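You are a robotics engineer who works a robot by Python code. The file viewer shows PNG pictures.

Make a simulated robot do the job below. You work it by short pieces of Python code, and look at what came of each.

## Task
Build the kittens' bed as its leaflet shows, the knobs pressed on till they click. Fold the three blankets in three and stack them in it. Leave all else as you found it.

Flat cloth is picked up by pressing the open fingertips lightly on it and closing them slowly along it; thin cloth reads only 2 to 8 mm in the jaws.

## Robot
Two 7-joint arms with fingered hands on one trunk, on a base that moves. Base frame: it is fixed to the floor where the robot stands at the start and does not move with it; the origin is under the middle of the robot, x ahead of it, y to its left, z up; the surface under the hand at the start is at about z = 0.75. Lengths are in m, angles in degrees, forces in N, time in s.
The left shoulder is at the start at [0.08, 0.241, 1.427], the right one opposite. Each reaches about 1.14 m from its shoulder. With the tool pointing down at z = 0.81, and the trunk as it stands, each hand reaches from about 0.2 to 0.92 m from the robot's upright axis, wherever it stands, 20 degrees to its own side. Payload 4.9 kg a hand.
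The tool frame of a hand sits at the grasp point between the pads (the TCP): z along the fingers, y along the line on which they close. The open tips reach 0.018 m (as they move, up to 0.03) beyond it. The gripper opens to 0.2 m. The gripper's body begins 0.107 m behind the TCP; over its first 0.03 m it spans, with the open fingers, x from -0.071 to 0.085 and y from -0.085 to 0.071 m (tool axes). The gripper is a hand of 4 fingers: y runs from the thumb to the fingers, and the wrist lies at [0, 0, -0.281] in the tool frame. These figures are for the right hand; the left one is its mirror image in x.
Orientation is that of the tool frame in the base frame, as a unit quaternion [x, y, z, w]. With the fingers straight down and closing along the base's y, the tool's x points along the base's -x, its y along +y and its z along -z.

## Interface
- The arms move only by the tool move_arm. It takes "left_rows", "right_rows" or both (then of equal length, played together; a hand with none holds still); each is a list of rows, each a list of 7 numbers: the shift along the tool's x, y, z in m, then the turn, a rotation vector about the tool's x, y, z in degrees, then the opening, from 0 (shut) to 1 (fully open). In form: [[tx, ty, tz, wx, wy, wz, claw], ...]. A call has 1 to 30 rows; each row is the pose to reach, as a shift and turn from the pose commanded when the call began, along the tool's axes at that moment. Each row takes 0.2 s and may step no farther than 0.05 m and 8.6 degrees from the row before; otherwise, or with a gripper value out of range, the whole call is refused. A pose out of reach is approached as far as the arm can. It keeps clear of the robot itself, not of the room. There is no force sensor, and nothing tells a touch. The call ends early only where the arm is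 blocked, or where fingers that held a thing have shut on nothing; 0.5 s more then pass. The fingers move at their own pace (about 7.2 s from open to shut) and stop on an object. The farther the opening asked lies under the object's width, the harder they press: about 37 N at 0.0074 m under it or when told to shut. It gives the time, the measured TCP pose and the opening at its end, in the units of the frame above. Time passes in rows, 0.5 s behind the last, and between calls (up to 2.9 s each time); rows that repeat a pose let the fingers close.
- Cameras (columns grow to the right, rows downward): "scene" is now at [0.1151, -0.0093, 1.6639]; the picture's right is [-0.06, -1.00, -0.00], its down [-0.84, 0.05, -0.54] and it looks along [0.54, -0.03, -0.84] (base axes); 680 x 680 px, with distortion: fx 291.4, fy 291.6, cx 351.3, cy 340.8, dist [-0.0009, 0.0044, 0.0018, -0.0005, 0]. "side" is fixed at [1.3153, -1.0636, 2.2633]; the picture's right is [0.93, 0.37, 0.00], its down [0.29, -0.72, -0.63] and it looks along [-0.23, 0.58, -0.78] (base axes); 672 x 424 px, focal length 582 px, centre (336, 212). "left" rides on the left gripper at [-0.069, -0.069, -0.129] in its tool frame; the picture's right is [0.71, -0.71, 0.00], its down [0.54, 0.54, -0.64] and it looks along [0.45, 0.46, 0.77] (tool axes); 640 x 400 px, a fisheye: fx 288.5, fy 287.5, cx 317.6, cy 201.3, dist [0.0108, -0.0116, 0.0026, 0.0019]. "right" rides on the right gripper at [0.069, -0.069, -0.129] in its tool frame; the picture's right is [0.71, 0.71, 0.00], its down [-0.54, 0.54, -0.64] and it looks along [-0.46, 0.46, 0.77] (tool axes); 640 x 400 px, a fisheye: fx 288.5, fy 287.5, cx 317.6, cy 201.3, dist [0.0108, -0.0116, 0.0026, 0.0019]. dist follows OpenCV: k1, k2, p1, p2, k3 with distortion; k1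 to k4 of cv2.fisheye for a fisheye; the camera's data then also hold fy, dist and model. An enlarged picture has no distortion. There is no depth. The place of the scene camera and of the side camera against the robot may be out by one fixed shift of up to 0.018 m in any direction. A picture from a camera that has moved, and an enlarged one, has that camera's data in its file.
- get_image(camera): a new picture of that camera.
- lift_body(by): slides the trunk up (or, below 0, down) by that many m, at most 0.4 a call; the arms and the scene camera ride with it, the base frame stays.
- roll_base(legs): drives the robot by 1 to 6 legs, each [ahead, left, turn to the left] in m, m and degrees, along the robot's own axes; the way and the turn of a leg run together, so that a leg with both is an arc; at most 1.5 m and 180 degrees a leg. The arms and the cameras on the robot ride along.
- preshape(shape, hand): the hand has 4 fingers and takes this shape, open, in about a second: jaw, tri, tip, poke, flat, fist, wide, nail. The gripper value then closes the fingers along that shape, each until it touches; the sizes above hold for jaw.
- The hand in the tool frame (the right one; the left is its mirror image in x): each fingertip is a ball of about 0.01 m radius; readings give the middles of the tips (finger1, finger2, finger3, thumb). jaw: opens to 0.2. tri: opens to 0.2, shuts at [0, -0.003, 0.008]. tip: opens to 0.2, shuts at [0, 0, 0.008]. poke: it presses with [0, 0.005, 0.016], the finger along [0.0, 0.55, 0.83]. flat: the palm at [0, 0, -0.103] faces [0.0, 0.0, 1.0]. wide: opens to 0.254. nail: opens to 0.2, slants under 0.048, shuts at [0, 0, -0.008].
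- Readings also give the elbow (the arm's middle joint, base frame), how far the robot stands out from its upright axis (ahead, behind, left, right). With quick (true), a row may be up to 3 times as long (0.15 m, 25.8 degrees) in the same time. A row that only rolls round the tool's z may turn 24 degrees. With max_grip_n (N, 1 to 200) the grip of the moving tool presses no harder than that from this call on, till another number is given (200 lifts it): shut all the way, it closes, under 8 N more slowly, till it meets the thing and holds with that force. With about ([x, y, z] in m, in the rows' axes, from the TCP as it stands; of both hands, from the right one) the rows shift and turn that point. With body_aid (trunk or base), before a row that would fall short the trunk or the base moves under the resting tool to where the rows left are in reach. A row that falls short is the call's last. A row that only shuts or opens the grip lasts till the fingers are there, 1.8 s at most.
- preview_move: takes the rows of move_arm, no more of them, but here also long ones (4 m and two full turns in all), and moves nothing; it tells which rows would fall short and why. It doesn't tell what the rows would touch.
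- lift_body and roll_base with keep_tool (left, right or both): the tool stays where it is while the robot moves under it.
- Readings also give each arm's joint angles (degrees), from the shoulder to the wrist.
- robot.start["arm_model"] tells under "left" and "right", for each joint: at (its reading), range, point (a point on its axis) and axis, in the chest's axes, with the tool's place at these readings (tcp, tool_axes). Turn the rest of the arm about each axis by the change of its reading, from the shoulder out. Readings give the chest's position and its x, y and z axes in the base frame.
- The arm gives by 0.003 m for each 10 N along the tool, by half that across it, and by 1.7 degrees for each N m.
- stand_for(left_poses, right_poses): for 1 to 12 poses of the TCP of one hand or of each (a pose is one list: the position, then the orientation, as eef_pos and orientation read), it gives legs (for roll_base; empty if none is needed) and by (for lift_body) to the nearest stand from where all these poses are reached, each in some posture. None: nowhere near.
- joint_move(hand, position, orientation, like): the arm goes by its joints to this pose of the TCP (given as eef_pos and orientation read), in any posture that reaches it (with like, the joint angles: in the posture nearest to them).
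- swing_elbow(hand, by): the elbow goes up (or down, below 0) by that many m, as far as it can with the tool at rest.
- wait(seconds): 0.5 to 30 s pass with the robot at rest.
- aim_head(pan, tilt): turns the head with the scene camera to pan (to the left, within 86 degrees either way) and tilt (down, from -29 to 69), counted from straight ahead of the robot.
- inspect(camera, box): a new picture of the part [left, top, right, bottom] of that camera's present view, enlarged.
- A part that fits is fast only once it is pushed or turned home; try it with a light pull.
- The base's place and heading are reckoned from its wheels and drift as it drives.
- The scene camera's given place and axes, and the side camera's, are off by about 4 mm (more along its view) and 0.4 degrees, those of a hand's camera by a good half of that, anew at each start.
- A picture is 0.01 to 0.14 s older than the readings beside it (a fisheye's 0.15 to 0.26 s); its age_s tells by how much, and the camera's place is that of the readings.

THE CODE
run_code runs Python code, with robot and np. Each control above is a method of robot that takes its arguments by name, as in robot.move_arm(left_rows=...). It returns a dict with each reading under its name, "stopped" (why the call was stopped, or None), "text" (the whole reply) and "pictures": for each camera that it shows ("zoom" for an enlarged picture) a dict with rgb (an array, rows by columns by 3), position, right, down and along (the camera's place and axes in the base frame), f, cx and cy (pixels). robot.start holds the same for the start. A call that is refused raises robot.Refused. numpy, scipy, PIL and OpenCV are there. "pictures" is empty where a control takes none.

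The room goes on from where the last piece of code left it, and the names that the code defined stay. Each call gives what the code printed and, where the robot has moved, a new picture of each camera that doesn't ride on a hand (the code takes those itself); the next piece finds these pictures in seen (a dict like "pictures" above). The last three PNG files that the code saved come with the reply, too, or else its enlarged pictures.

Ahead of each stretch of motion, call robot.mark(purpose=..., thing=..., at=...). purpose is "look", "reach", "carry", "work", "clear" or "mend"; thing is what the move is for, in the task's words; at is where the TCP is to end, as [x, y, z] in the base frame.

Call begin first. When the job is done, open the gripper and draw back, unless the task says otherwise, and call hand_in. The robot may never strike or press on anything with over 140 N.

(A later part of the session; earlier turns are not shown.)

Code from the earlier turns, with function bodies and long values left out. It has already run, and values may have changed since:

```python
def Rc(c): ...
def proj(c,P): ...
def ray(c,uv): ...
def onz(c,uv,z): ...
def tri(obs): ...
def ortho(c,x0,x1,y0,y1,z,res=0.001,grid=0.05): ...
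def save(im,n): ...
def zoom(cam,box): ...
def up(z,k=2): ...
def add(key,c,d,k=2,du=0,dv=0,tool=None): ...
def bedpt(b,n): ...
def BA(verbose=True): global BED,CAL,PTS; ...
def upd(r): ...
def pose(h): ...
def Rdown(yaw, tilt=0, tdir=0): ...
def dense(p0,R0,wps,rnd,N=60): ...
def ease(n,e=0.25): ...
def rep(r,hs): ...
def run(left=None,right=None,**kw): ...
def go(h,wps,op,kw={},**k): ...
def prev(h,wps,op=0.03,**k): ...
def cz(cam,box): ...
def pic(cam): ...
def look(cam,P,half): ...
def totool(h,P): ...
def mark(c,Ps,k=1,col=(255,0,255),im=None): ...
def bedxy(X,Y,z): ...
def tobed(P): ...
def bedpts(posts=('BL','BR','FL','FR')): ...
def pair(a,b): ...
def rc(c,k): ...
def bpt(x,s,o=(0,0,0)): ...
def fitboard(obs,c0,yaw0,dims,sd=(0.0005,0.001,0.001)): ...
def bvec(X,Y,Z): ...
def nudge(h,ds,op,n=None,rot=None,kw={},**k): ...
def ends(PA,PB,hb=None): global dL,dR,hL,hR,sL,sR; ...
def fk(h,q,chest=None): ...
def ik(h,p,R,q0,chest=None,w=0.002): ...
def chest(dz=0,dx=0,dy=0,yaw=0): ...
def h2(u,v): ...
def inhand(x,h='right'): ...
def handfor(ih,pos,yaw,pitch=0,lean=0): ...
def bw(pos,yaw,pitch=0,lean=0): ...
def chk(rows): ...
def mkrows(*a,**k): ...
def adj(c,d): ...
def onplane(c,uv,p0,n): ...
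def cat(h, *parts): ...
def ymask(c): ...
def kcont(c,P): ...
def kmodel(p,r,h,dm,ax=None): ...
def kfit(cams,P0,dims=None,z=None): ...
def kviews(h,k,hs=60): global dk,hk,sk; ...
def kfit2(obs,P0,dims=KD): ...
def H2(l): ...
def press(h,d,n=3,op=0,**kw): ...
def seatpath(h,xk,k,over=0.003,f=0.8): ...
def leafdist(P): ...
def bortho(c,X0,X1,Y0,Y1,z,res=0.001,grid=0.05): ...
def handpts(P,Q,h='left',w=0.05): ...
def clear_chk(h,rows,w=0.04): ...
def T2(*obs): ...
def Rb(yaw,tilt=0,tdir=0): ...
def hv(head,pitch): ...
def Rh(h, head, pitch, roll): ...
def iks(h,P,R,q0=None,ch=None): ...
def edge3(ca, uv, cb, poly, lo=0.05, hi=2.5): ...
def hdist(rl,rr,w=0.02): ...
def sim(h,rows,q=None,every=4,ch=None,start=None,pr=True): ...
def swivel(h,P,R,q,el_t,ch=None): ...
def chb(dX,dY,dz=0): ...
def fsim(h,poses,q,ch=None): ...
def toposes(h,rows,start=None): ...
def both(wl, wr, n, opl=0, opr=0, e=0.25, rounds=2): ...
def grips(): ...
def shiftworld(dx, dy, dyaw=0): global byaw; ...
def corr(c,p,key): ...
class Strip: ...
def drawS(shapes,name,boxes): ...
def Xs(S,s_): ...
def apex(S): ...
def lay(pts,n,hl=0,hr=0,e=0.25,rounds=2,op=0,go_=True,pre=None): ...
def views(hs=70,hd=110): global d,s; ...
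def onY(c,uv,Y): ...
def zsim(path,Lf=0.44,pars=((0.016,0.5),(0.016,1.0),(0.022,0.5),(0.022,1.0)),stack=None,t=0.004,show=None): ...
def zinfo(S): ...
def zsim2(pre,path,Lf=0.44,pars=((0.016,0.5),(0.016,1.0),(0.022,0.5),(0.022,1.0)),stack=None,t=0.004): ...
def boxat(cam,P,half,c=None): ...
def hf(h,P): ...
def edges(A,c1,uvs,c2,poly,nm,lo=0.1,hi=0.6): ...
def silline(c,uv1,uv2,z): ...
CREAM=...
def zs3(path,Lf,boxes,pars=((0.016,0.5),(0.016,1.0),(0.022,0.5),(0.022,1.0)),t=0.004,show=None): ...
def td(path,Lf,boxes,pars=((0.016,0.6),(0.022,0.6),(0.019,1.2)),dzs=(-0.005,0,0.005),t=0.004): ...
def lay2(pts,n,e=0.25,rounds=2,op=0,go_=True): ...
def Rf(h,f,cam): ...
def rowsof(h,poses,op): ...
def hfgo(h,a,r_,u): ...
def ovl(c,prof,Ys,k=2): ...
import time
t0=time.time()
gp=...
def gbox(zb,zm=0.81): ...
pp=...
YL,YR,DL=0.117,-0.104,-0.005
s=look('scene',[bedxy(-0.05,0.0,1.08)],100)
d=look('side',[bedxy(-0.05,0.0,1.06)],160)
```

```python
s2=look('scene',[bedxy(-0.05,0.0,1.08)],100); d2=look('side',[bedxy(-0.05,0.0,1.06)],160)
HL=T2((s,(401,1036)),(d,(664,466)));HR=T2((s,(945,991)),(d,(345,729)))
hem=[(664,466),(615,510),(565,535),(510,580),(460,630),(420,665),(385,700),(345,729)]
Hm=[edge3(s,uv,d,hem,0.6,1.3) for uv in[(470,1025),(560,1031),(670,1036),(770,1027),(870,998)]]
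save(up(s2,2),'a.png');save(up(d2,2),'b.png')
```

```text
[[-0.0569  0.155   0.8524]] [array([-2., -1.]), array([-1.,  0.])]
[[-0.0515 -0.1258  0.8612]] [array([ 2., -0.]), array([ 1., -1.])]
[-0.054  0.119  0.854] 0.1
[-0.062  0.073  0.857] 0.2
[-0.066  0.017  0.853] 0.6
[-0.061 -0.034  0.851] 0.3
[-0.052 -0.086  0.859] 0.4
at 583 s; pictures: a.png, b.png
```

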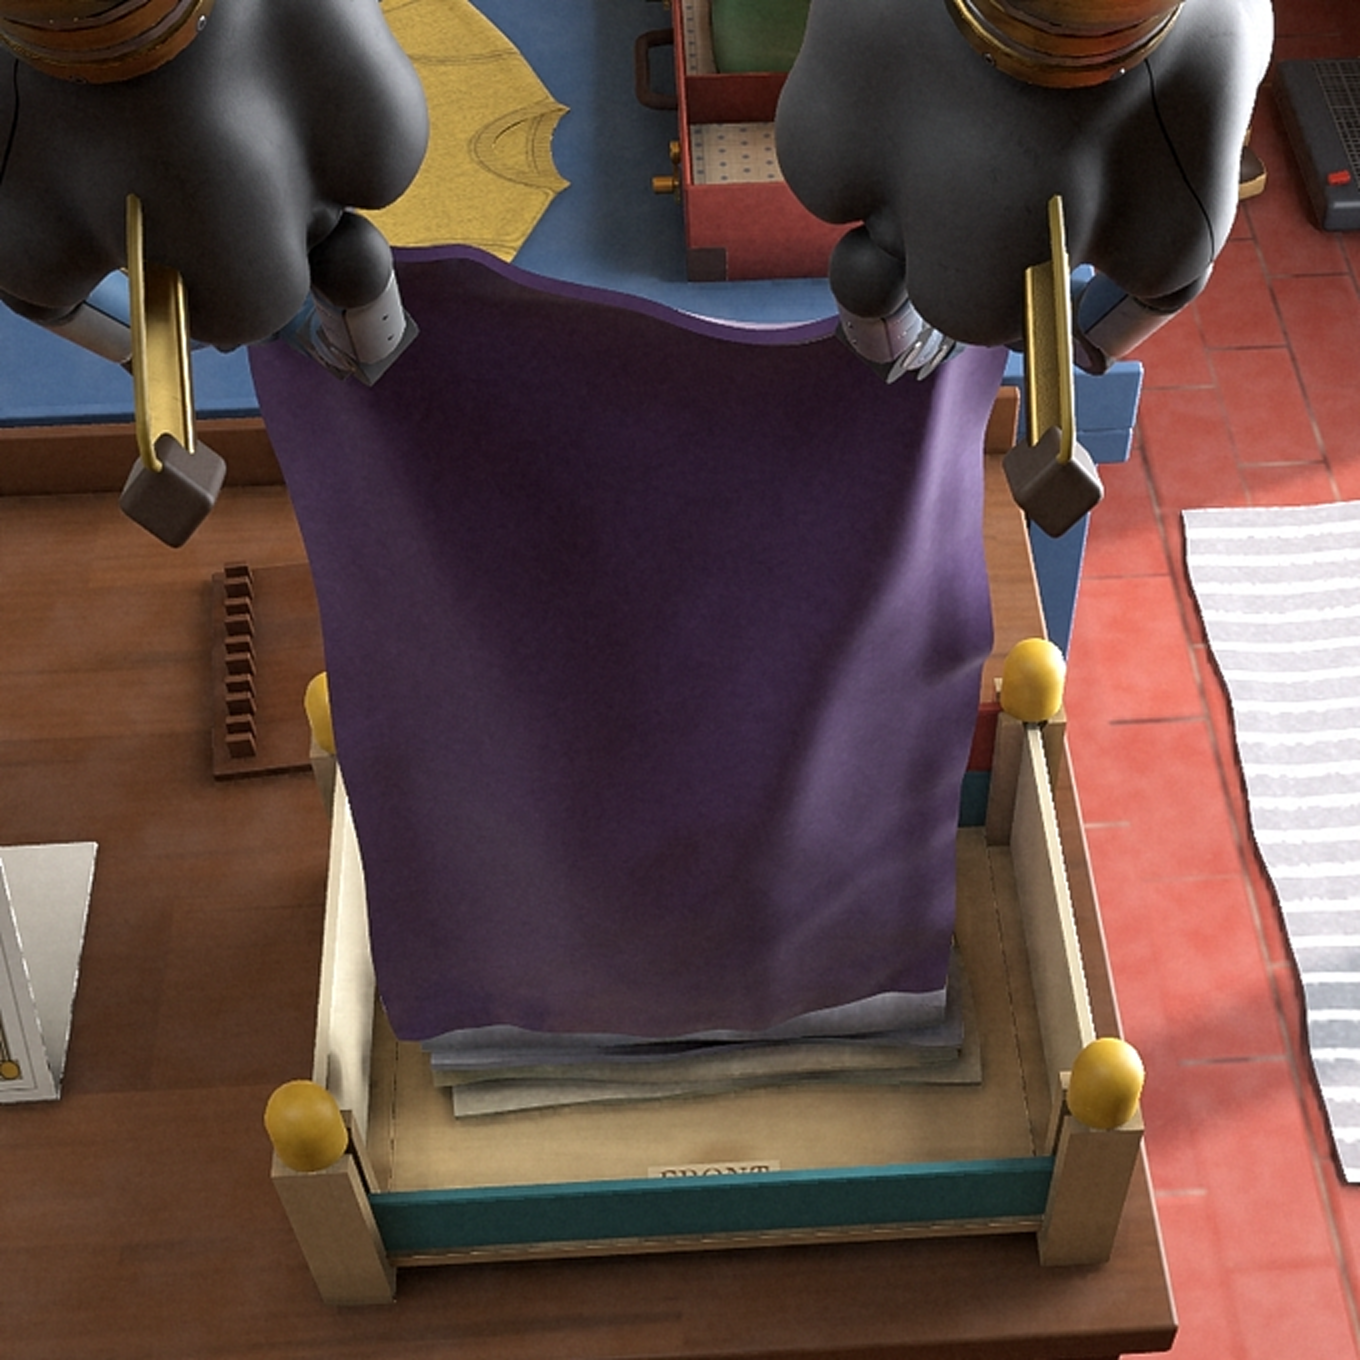

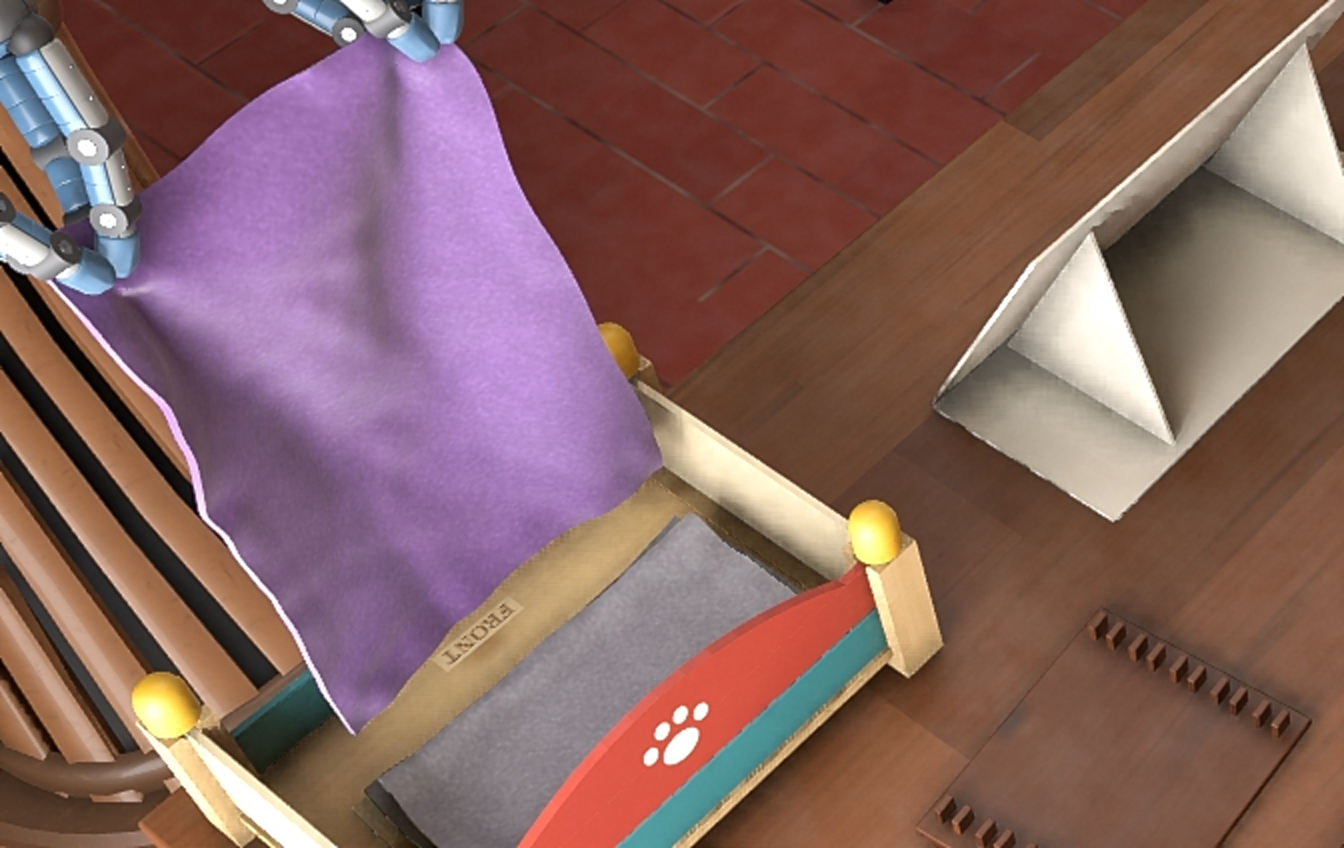

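```python
pp=[(-0.078,1.29,-55),(-0.09,1.27,-55),(-0.087,1.256,-55),(-0.008,1.250,-55),(0.018,1.224,-55),(0.038,1.20,-57),(0.084,1.134,-65),(0.076,1.102,-68),(-0.064,0.994,-78),(-0.067,0.962,-80),(-0.052,0.936,-82),(0.016,0.903,-84),(0.064,0.862,-83)]
td(pp[:6],0.435,gbox(0.825),pars=((0.015,0.7),(0.015,1.3),(0.019,1.2)),dzs=(-0.008,0,0.008,0.016))
zs3(pp,0.435,gbox(0.825),pars=((0.015,0.8),(0.015,1.3),(0.017,1.3),(0.02,1.3)))
```

```text
-0.008 ['-0.047/0.809', '-0.046/0.812', '-0.049/0.815']
   0 ['-0.047/0.810', '-0.043/0.820', '-0.045/0.821']
   0.008 ['-0.034/0.826', '-0.034/0.826', '-0.034/0.826']
   0.016 ['0.002/0.812', '0.002/0.812', '0.002/0.812']
0.015 0.8 end -0.046 | fold1 s 0.145 X 0.080 | fold2 s 0.300 X -0.056 | top 0.836 ['-0.086', '-0.087', '-0.038', '-0.046', '-0.047']
0.015 1.3 end -0.042 | fold1 s 0.145 X 0.093 | fold2 s 0.305 X -0.048 | top 0.839 ['-0.086', '-0.087', '-0.038', '-0.043', '-0.043']
0.017 1.3 end -0.042 | fold1 s 0.145 X 0.089 | fold2 s 0.300 X -0.052 | top 0.839 ['-0.085', '-0.087', '-0.038', '-0.043', '-0.043']
0.02 1.3 end -0.044 | fold1 s 0.140 X 0.084 | fold2 s 0.295 X -0.054 | top 0.841 ['-0.085', '-0.086', '-0.038', '-0.044', '-0.045']
at 583 s; pictures: a.png
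```

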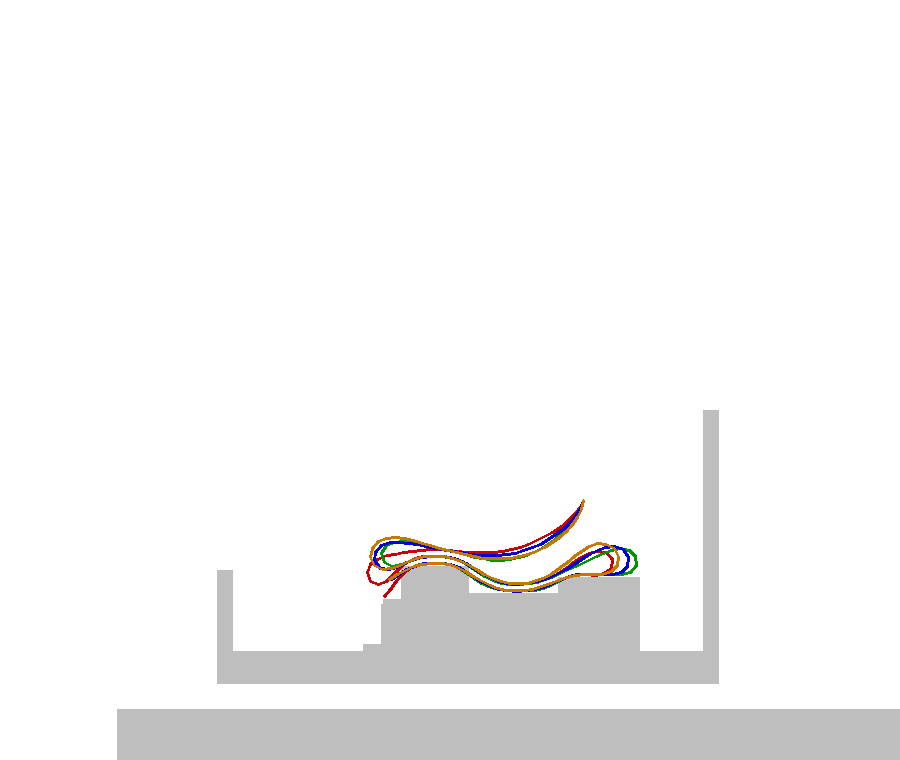

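```python
YL,YR,DL=0.1135,-0.1075,-0.006
robot.mark(purpose='work',thing='purple blanket',at=list(map(float,bedxy(0.038,YL,1.206))))
lay2([(-0.092,1.268,-55),(-0.088,1.253,-55),(-0.008,1.247,-55),(0.018,1.222,-55),(0.038,1.199,-57)],19,e=.25,rounds=.6)
views(60,90)
```

```text
step 0.013 0.6
step 0.013 0.6
hands gap 0.057 tcp dist 0.221 0.221 0.221
left err 0.0 [ 40.  86. -82. 117.  56. -90.  29.] [ 37.  84. -85. 105.  55. -83.  22.]
right err 0.0 [ 41.  91. -87. 117.  58. -84.  33.] [ 37.  88. -90. 105.  57. -78.  26.]
t 588.2 stopped None
left [ 0.4897 -0.2993  1.2047] yaw -155.44 z [ 0.526 -0.146 -0.838] w 0.0 J [37.7, 83.7, -85.0, 105.9, 54.5, -83.3, 22.5] el [0.242, 0.1461, 1.4]
right [ 0.4313 -0.5132  1.1935] yaw -54.99 z [ 0.532 -0.144 -0.835] w 0.0 J [36.8, 87.6, -89.8, 105.6, 56.0, -79.2, 26.6] el [-0.004, -0.778, 1.427]
[[0.038  0.1143 1.2047]] [[ 0.038  -0.1074  1.1935]]
at 589 s; pictures: scene, side, a.png, b.png
```

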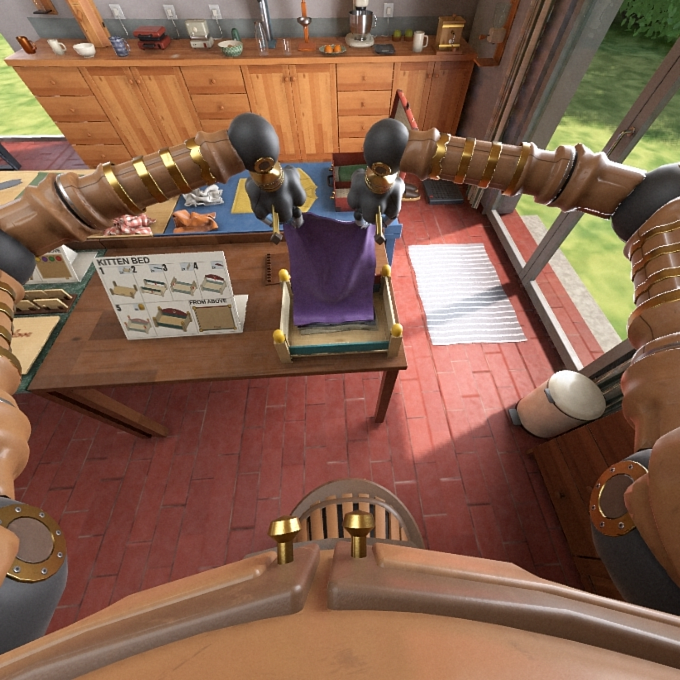

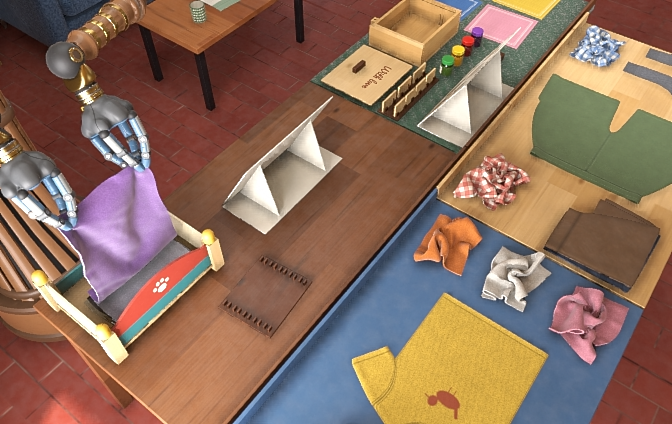

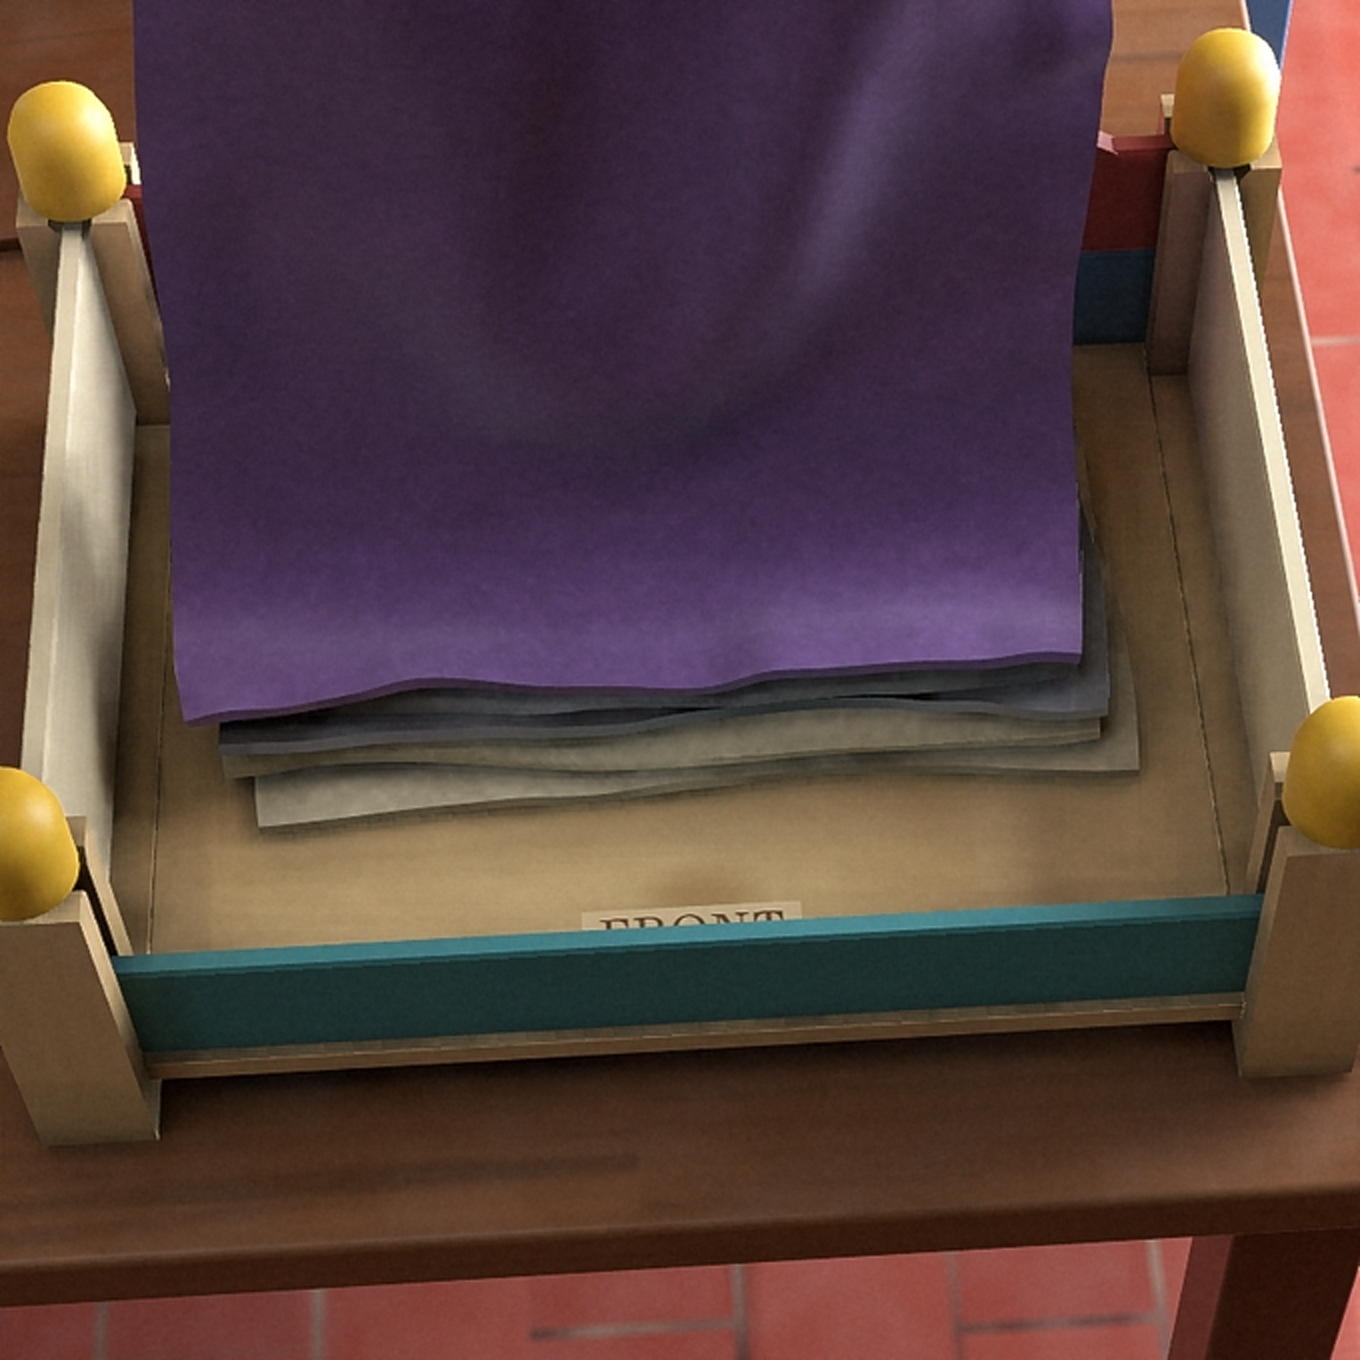

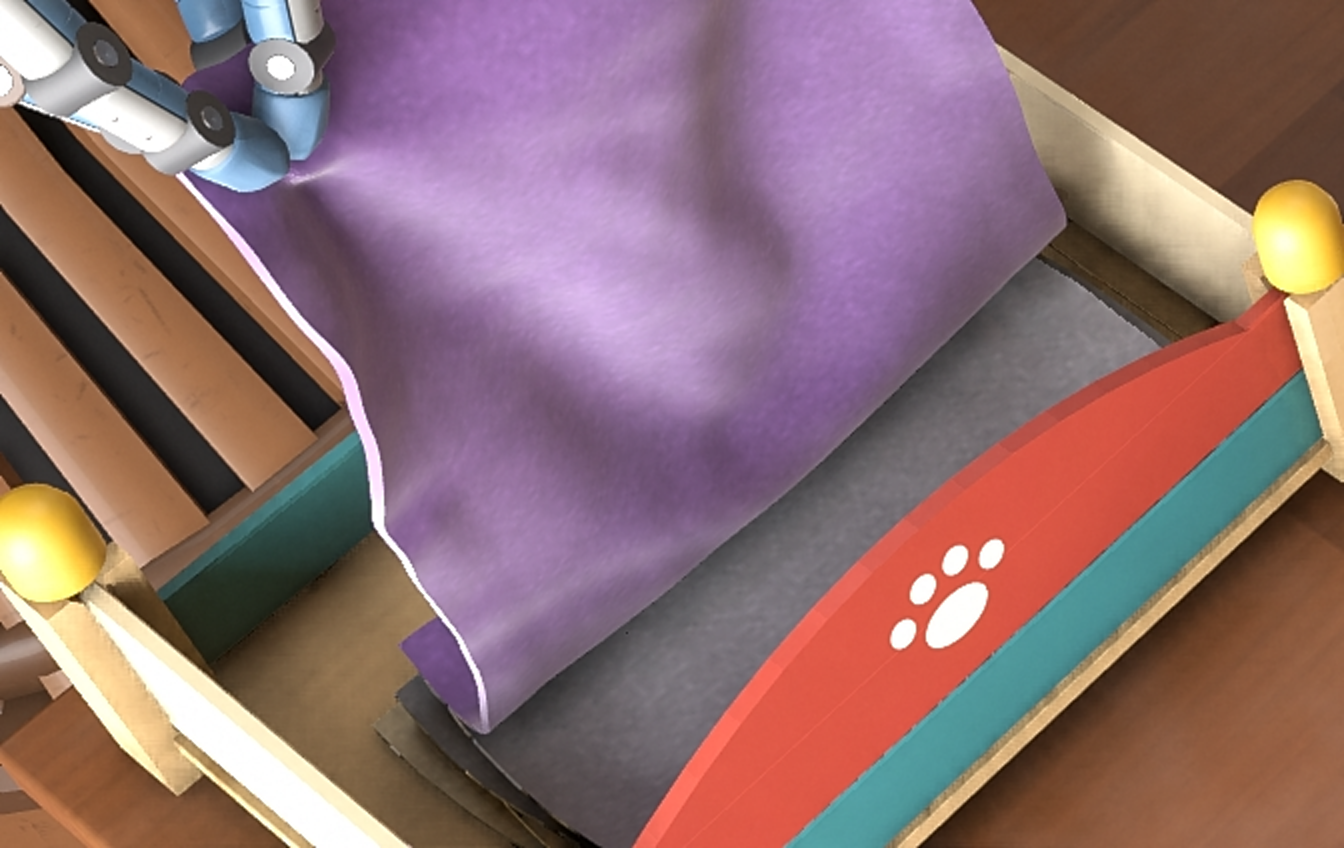

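```python
T2((s,(1080,658)),(d,(401,648)))
for z in(0.82,0.83): print(z,[tobed(onz(s,h2(*uv),z))[0].round(3) for uv in[(185,720),(430,680),(690,690),(900,665)]])
pq=[(-0.078,1.29,-55),(-0.092,1.268,-55),(-0.088,1.253,-55),(-0.008,1.247,-55),(0.018,1.222,-55),(0.038,1.199,-57)]
for rest in([(0.086,1.134,-65),(0.079,1.102,-68),(-0.064,0.994,-78),(-0.066,0.962,-80),(-0.051,0.936,-82),(0.016,0.903,-84),(0.064,0.862,-83)],):
    zs3(pq+rest,0.435,gbox(0.825),pars=((0.015,1.0),(0.015,1.6),(0.017,1.6),(0.02,1.6)))
```

```text
[[-0.0423 -0.1287  0.8278]] [array([ 1., -0.]), array([ 1., -1.])]
0.82 [array([-0.044,  0.155,  0.82 ]), array([-0.033,  0.078,  0.82 ]), array([-0.042, -0.005,  0.82 ]), array([-0.036, -0.072,  0.82 ])]
0.83 [array([-0.052,  0.153,  0.83 ]), array([-0.041,  0.077,  0.83 ]), array([-0.049, -0.005,  0.83 ]), array([-0.043, -0.071,  0.83 ])]
0.015 1.0 end -0.045 | fold1 s 0.145 X 0.085 | fold2 s 0.300 X -0.053 | top 0.836 ['-0.088', '-0.089', '-0.039', '-0.046', '-0.046']
0.015 1.6 end -0.044 | fold1 s 0.150 X 0.093 | fold2 s 0.305 X -0.049 | top 0.838 ['-0.088', '-0.089', '-0.039', '-0.044', '-0.045']
0.017 1.6 end -0.045 | fold1 s 0.145 X 0.089 | fold2 s 0.305 X -0.051 | top 0.839 ['-0.087', '-0.088', '-0.039', '-0.045', '-0.046']
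0.02 1.6 end -0.045 | fold1 s 0.140 X 0.083 | fold2 s 0.295 X -0.055 | top 0.840 ['-0.087', '-0.088', '-0.039', '-0.046', '-0.047']
at 589 s; pictures: a.png
```

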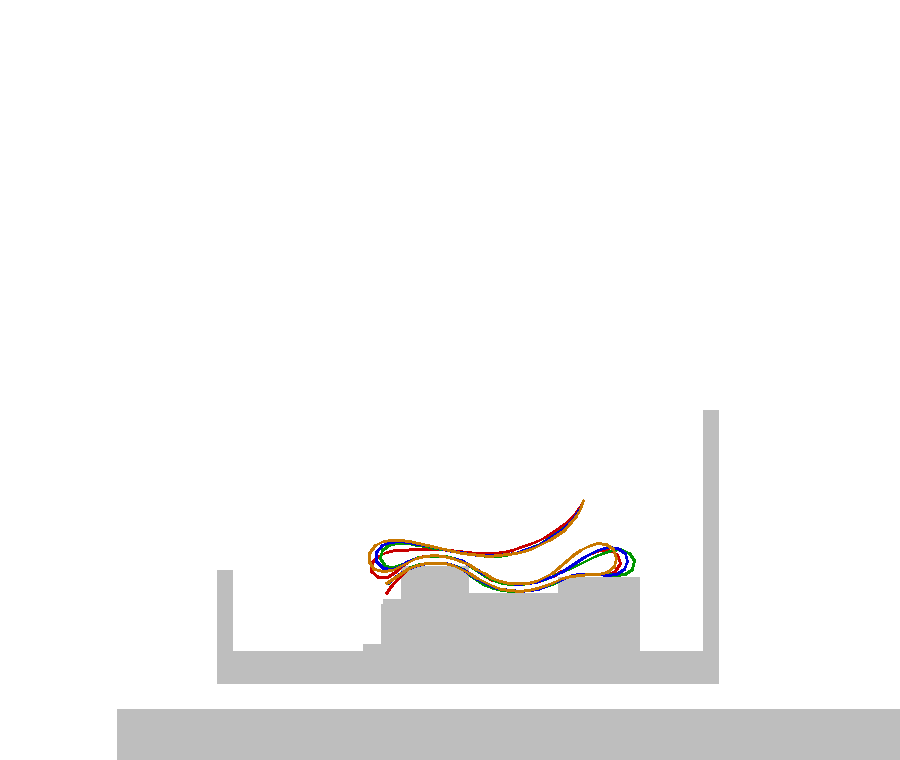

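```python
robot.mark(purpose='work',thing='purple blanket',at=list(map(float,bedxy(-0.063,YL,1.0))))
lay2([(0.088,1.133,-65),(0.081,1.101,-68),(-0.063,0.993,-78)],22,e=.15,rounds=1)
views(60,90)
```

```text
step 0.016 1.5
step 0.016 1.6
hands gap 0.058 tcp dist 0.221 0.222 0.221
left err 0.0 [ 33.  77. -89.  91.  61. -81.  14.] [ 38.  72. -96. 101.  60. -83.  20.]
right err 0.0 [ 32.  80. -94.  91.  63. -76.  17.] [  37.   75. -100.  101.   62.  -78.   23.]
t 593.4 stopped None
left [ 0.3908 -0.2738  0.9995] yaw -150.78 z [ 0.197 -0.052 -0.979] w 0.0 J [38.4, 71.8, -95.7, 102.3, 60.0, -83.6, 20.7] el [0.22, 0.143, 1.302]
right [ 0.3331 -0.487   0.9867] yaw -59.59 z [ 0.196 -0.051 -0.979] w 0.0 J [36.8, 75.3, -100.1, 101.2, 62.4, -78.6, 23.5] el [-0.014, -0.766, 1.325]
[[-0.0642  0.1129  0.9995]] [[-0.0637 -0.108   0.9867]]
at 594 s; pictures: scene, side, a.png, b.png
```

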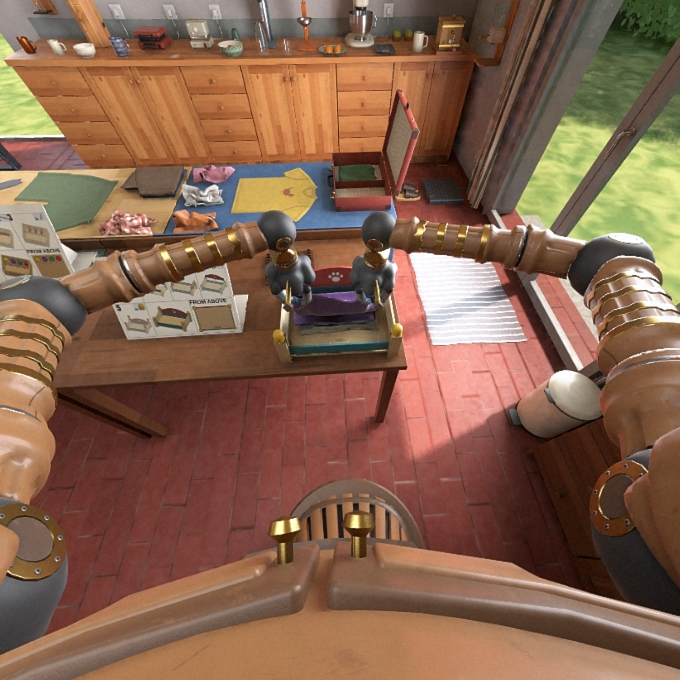

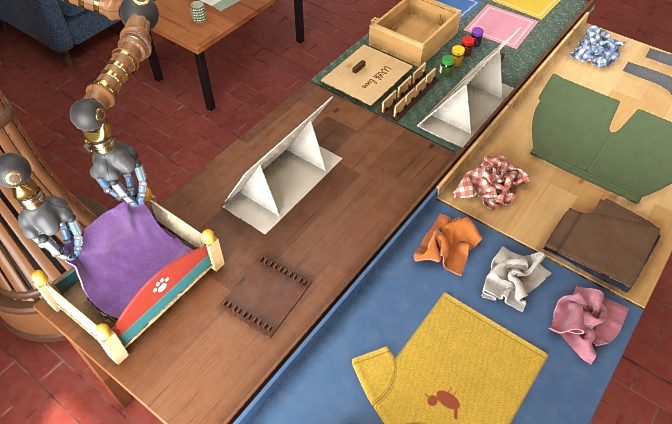

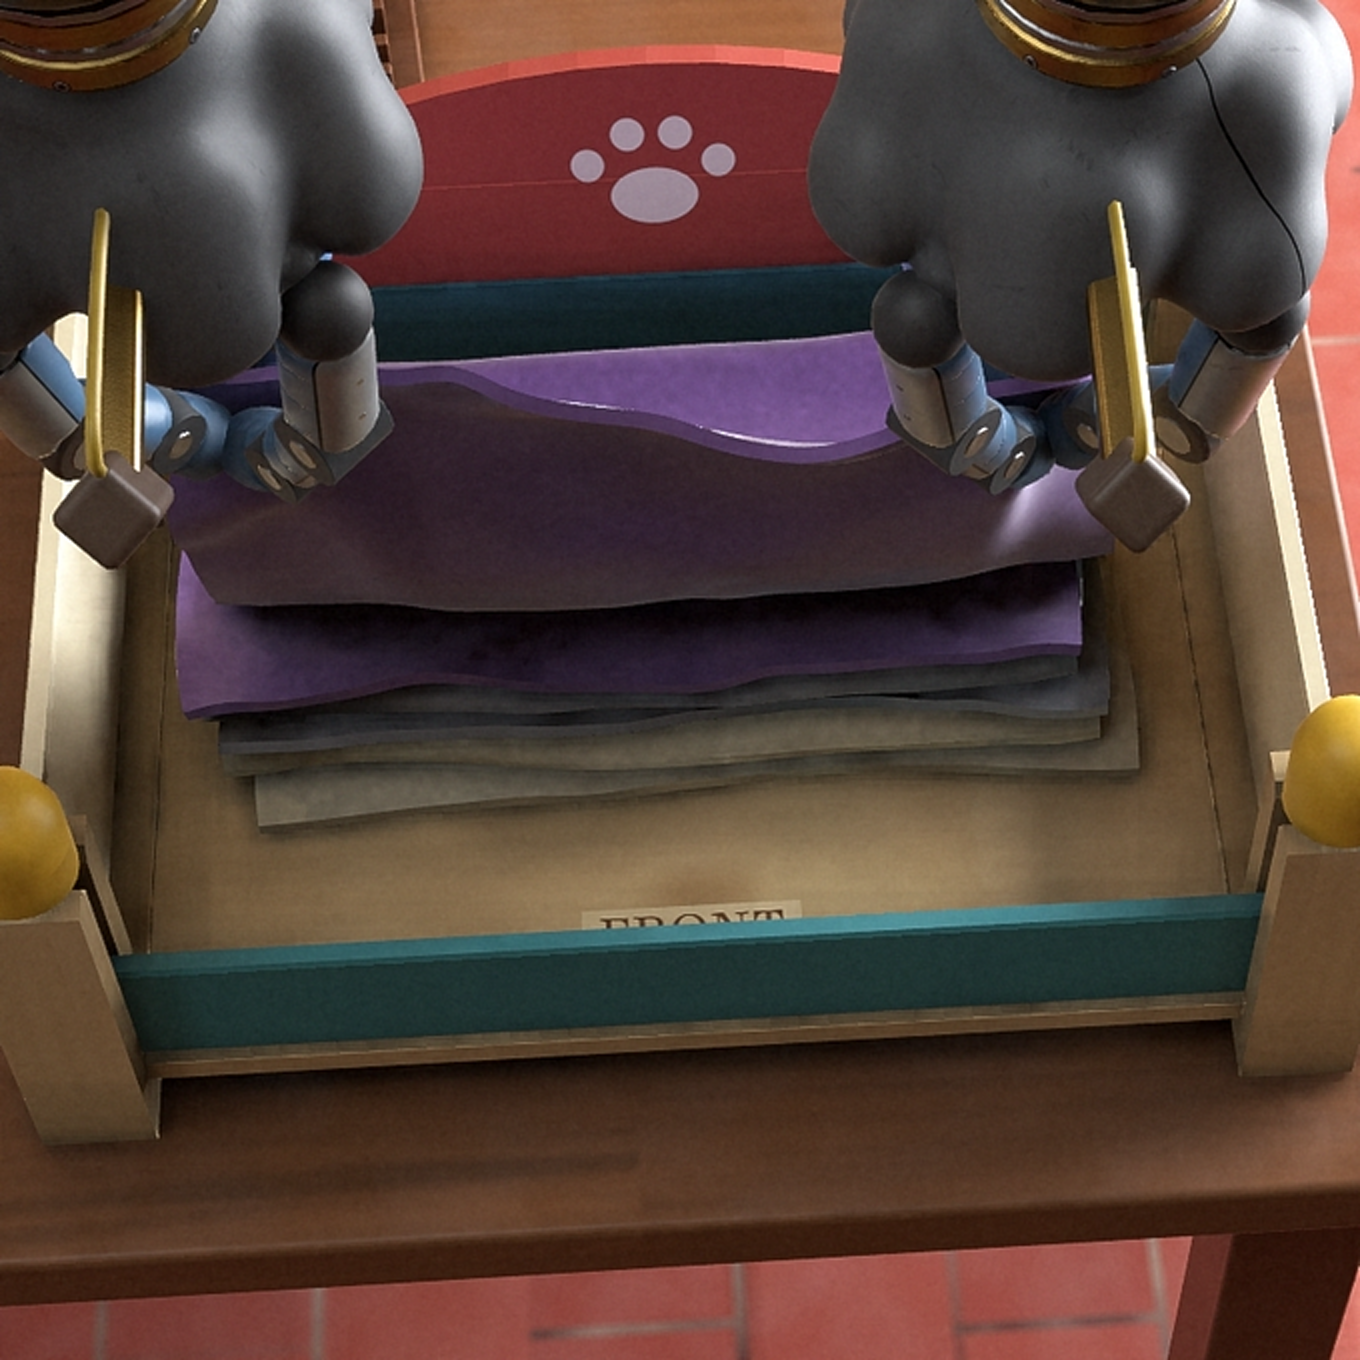

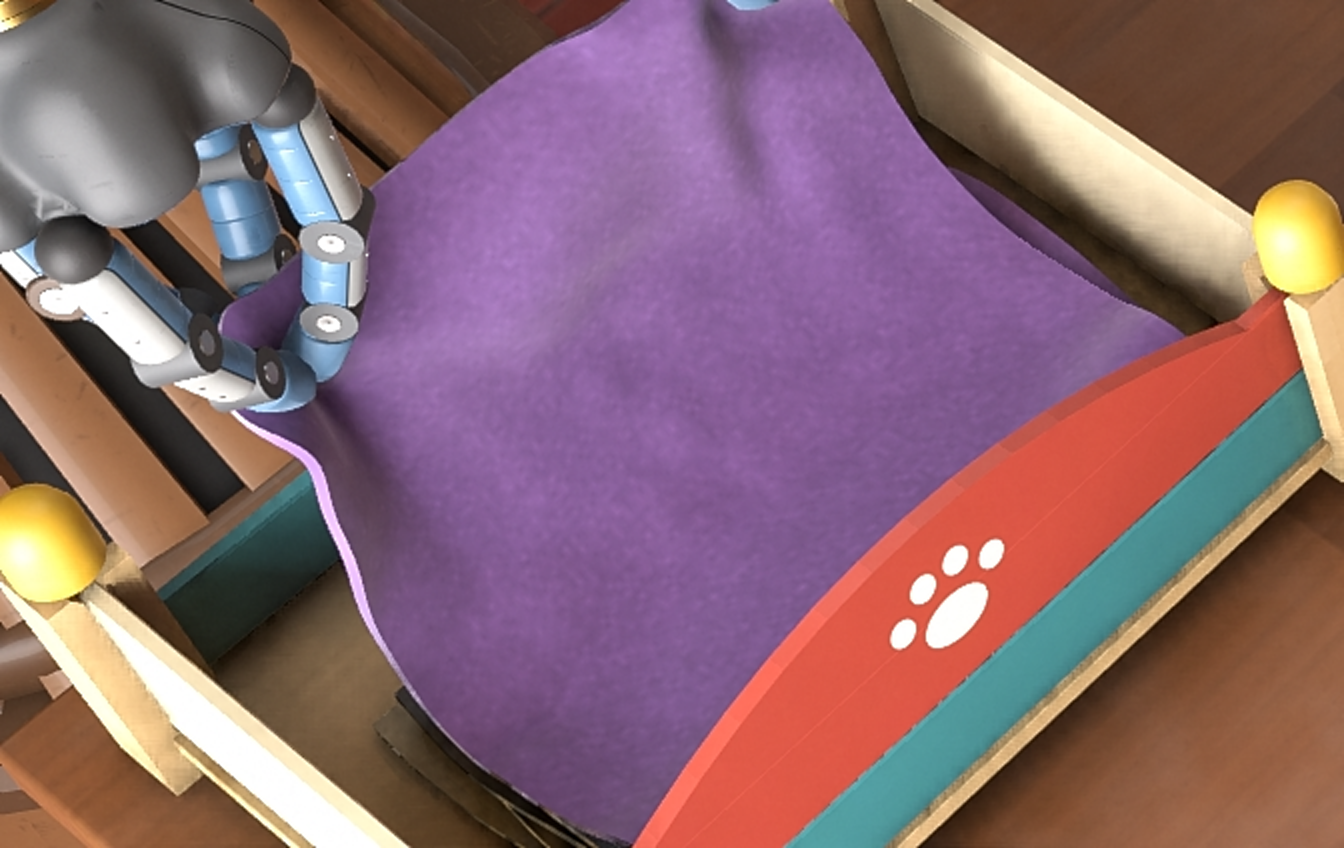

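```python
for z in(0.825,0.835,0.845): print(z,[tobed(onz(s,h2(*uv),z))[0].round(3) for uv in[(440,360),(650,347),(865,333)]])
o=tobed(np.array(s['position']))[0]
def sil(S):
    P=S.x;a=np.degrees(np.arctan2(o[2]-P[:,1],P[:,0]-o[0]));m=P[:,1]<0.86;return a[m].min().round(2)
v=ray(s,h2(650,347))[1];print('seen back',np.degrees(np.arctan2(-v[2],v@bvec(1,0,0))).round(2));v=ray(s,h2(650,606))[1];print('seen belly',np.degrees(np.arctan2(-v[2],v@bvec(1,0,0))).round(2))
import copy
SS={}
for c_,mu in((0.015,1.6),(0.017,1.6),(0.02,1.6),(0.015,3)):
    path=pq+[(0.088,1.133,-65),(0.081,1.101,-68),(-0.064,0.993,-78)]
    S=Strip(0.435,path[0][:2],path[0][2],c_,mu,t=0.004);S.boxes+=gbox(0.825)
    for X,z,pt in path[1:]:S.goto((X,z),pt,0.002)
    P=S.x;a=np.degrees(np.arctan2(o[2]-P[:,1],P[:,0]-o[0]))
    print(c_,mu,'back',sil(S),'belly',a[:40].max().round(2),'Xmax',P[:,0].max().round(3));SS[c_,mu]=S
```

```text
0.825 [array([0.097, 0.075, 0.825]), array([0.098, 0.004, 0.825]), array([ 0.101, -0.069,  0.825])]
0.835 [array([0.088, 0.074, 0.835]), array([0.089, 0.004, 0.835]), array([ 0.092, -0.069,  0.835])]
0.845 [array([0.079, 0.073, 0.845]), array([0.08 , 0.003, 0.845]), array([ 0.083, -0.068,  0.845])]
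seen back 48.07
seen belly 52.48
0.015 1.6 back 48.02 belly 51.92 Xmax 0.096
0.017 1.6 back 48.19 belly 52.5 Xmax 0.09
0.02 1.6 back 48.37 belly 53.08 Xmax 0.084
0.015 3 back 47.89 belly 51.39 Xmax 0.102
at 594 s; pictures: none, as the robot has not moved
```

```python
sh=[]
for rest in([(-0.066,0.962,-80),(-0.051,0.936,-82),(0.016,0.903,-84),(0.064,0.862,-83)],
            [(-0.062,0.964,-80),(-0.045,0.940,-82),(0.02,0.907,-84),(0.066,0.864,-83)],
            [(-0.060,0.966,-80),(-0.041,0.942,-82),(0.022,0.910,-84),(0.068,0.864,-83)]):
    for key in((0.017,1.6),(0.015,1.6)):
        S=copy.deepcopy(SS[key])
        for X,z,pt in rest:S.goto((X,z),pt,0.002)
        print(key,zinfo(S))
        if key[0]==0.017: sh.append(np.vstack([S.P,S.x]))
drawS(sh,'a.png',S.boxes)
```

```text
(0.017, 1.6) end -0.045 | fold1 s 0.145 X 0.090 | fold2 s 0.300 X -0.049 | top 0.840
(0.015, 1.6) end -0.044 | fold1 s 0.150 X 0.095 | fold2 s 0.305 X -0.046 | top 0.840
(0.017, 1.6) end -0.045 | fold1 s 0.145 X 0.090 | fold2 s 0.300 X -0.047 | top 0.842
(0.015, 1.6) end -0.045 | fold1 s 0.150 X 0.095 | fold2 s 0.305 X -0.044 | top 0.841
(0.017, 1.6) end -0.046 | fold1 s 0.145 X 0.090 | fold2 s 0.295 X -0.043 | top 0.843
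(0.015, 1.6) end -0.045 | fold1 s 0.150 X 0.095 | fold2 s 0.300 X -0.041 | top 0.842
at 594 s; pictures: a.png
```

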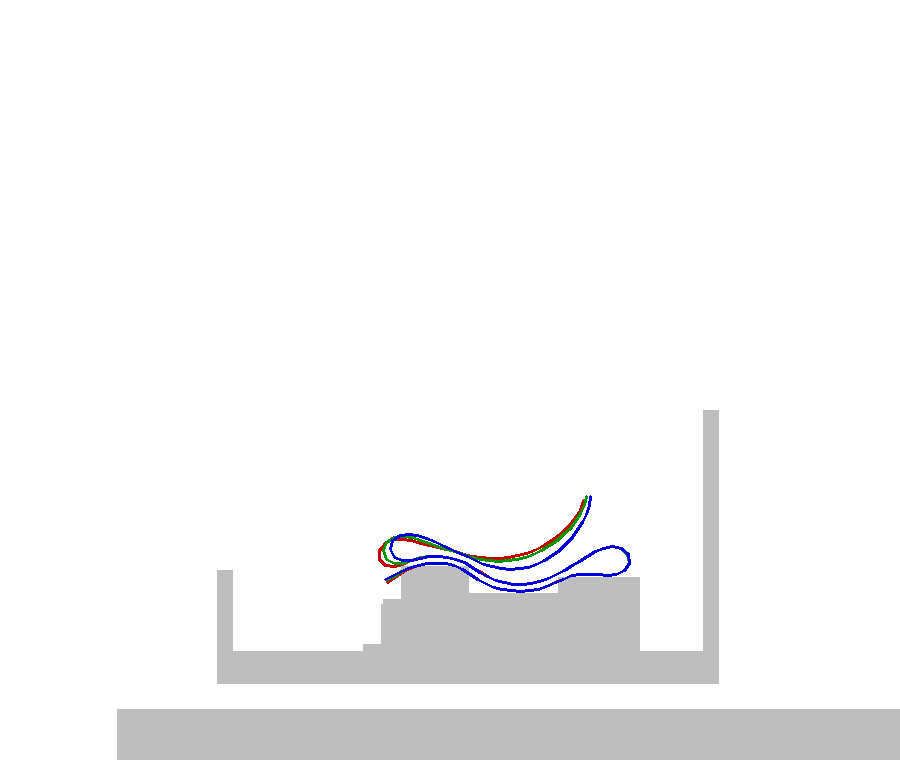

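```python
YL,YR=0.115,-0.106
robot.mark(purpose='work',thing='purple blanket',at=list(map(float,bedxy(0.068,YL,0.872))))
lay2([(-0.063,0.964,-80),(-0.046,0.939,-82),(0.02,0.907,-84,0.2),(0.065,0.866,-83,0.45)],18,e=.2,rounds=1)
views(60,90);grips()
```

```text
step 0.014 0.9
step 0.013 0.9
hands gap 0.058 tcp dist 0.221 0.221 0.221
left err 0.0 [ 30.  69. -95.  79.  64. -77.   8.] [ 20.  67. -93.  58.  66. -70.  -3.]
right err 0.0 [  28.   71. -100.   78.   67.  -73.   10.] [ 19.  68. -97.  58.  70. -67.  -1.]
t 597.9 stopped None
left [ 0.5193 -0.3062  0.8716] yaw -150.39 z [ 0.118 -0.033 -0.992] w 0.0 J [21.1, 67.0, -93.1, 59.4, 66.3, -70.5, -2.3] el [0.228, 0.014, 1.268]
right [ 0.4549 -0.5184  0.8612] yaw -60.05 z [ 0.119 -0.034 -0.992] w 0.0 J [20.0, 68.8, -98.1, 59.6, 69.5, -67.4, 0.4] el [0.051, -0.657, 1.277]
[[0.0683 0.1155 0.8716]] [[ 0.0621 -0.1062  0.8612]]
at 598 s; pictures: scene, side, a.png, b.png, g.png
```

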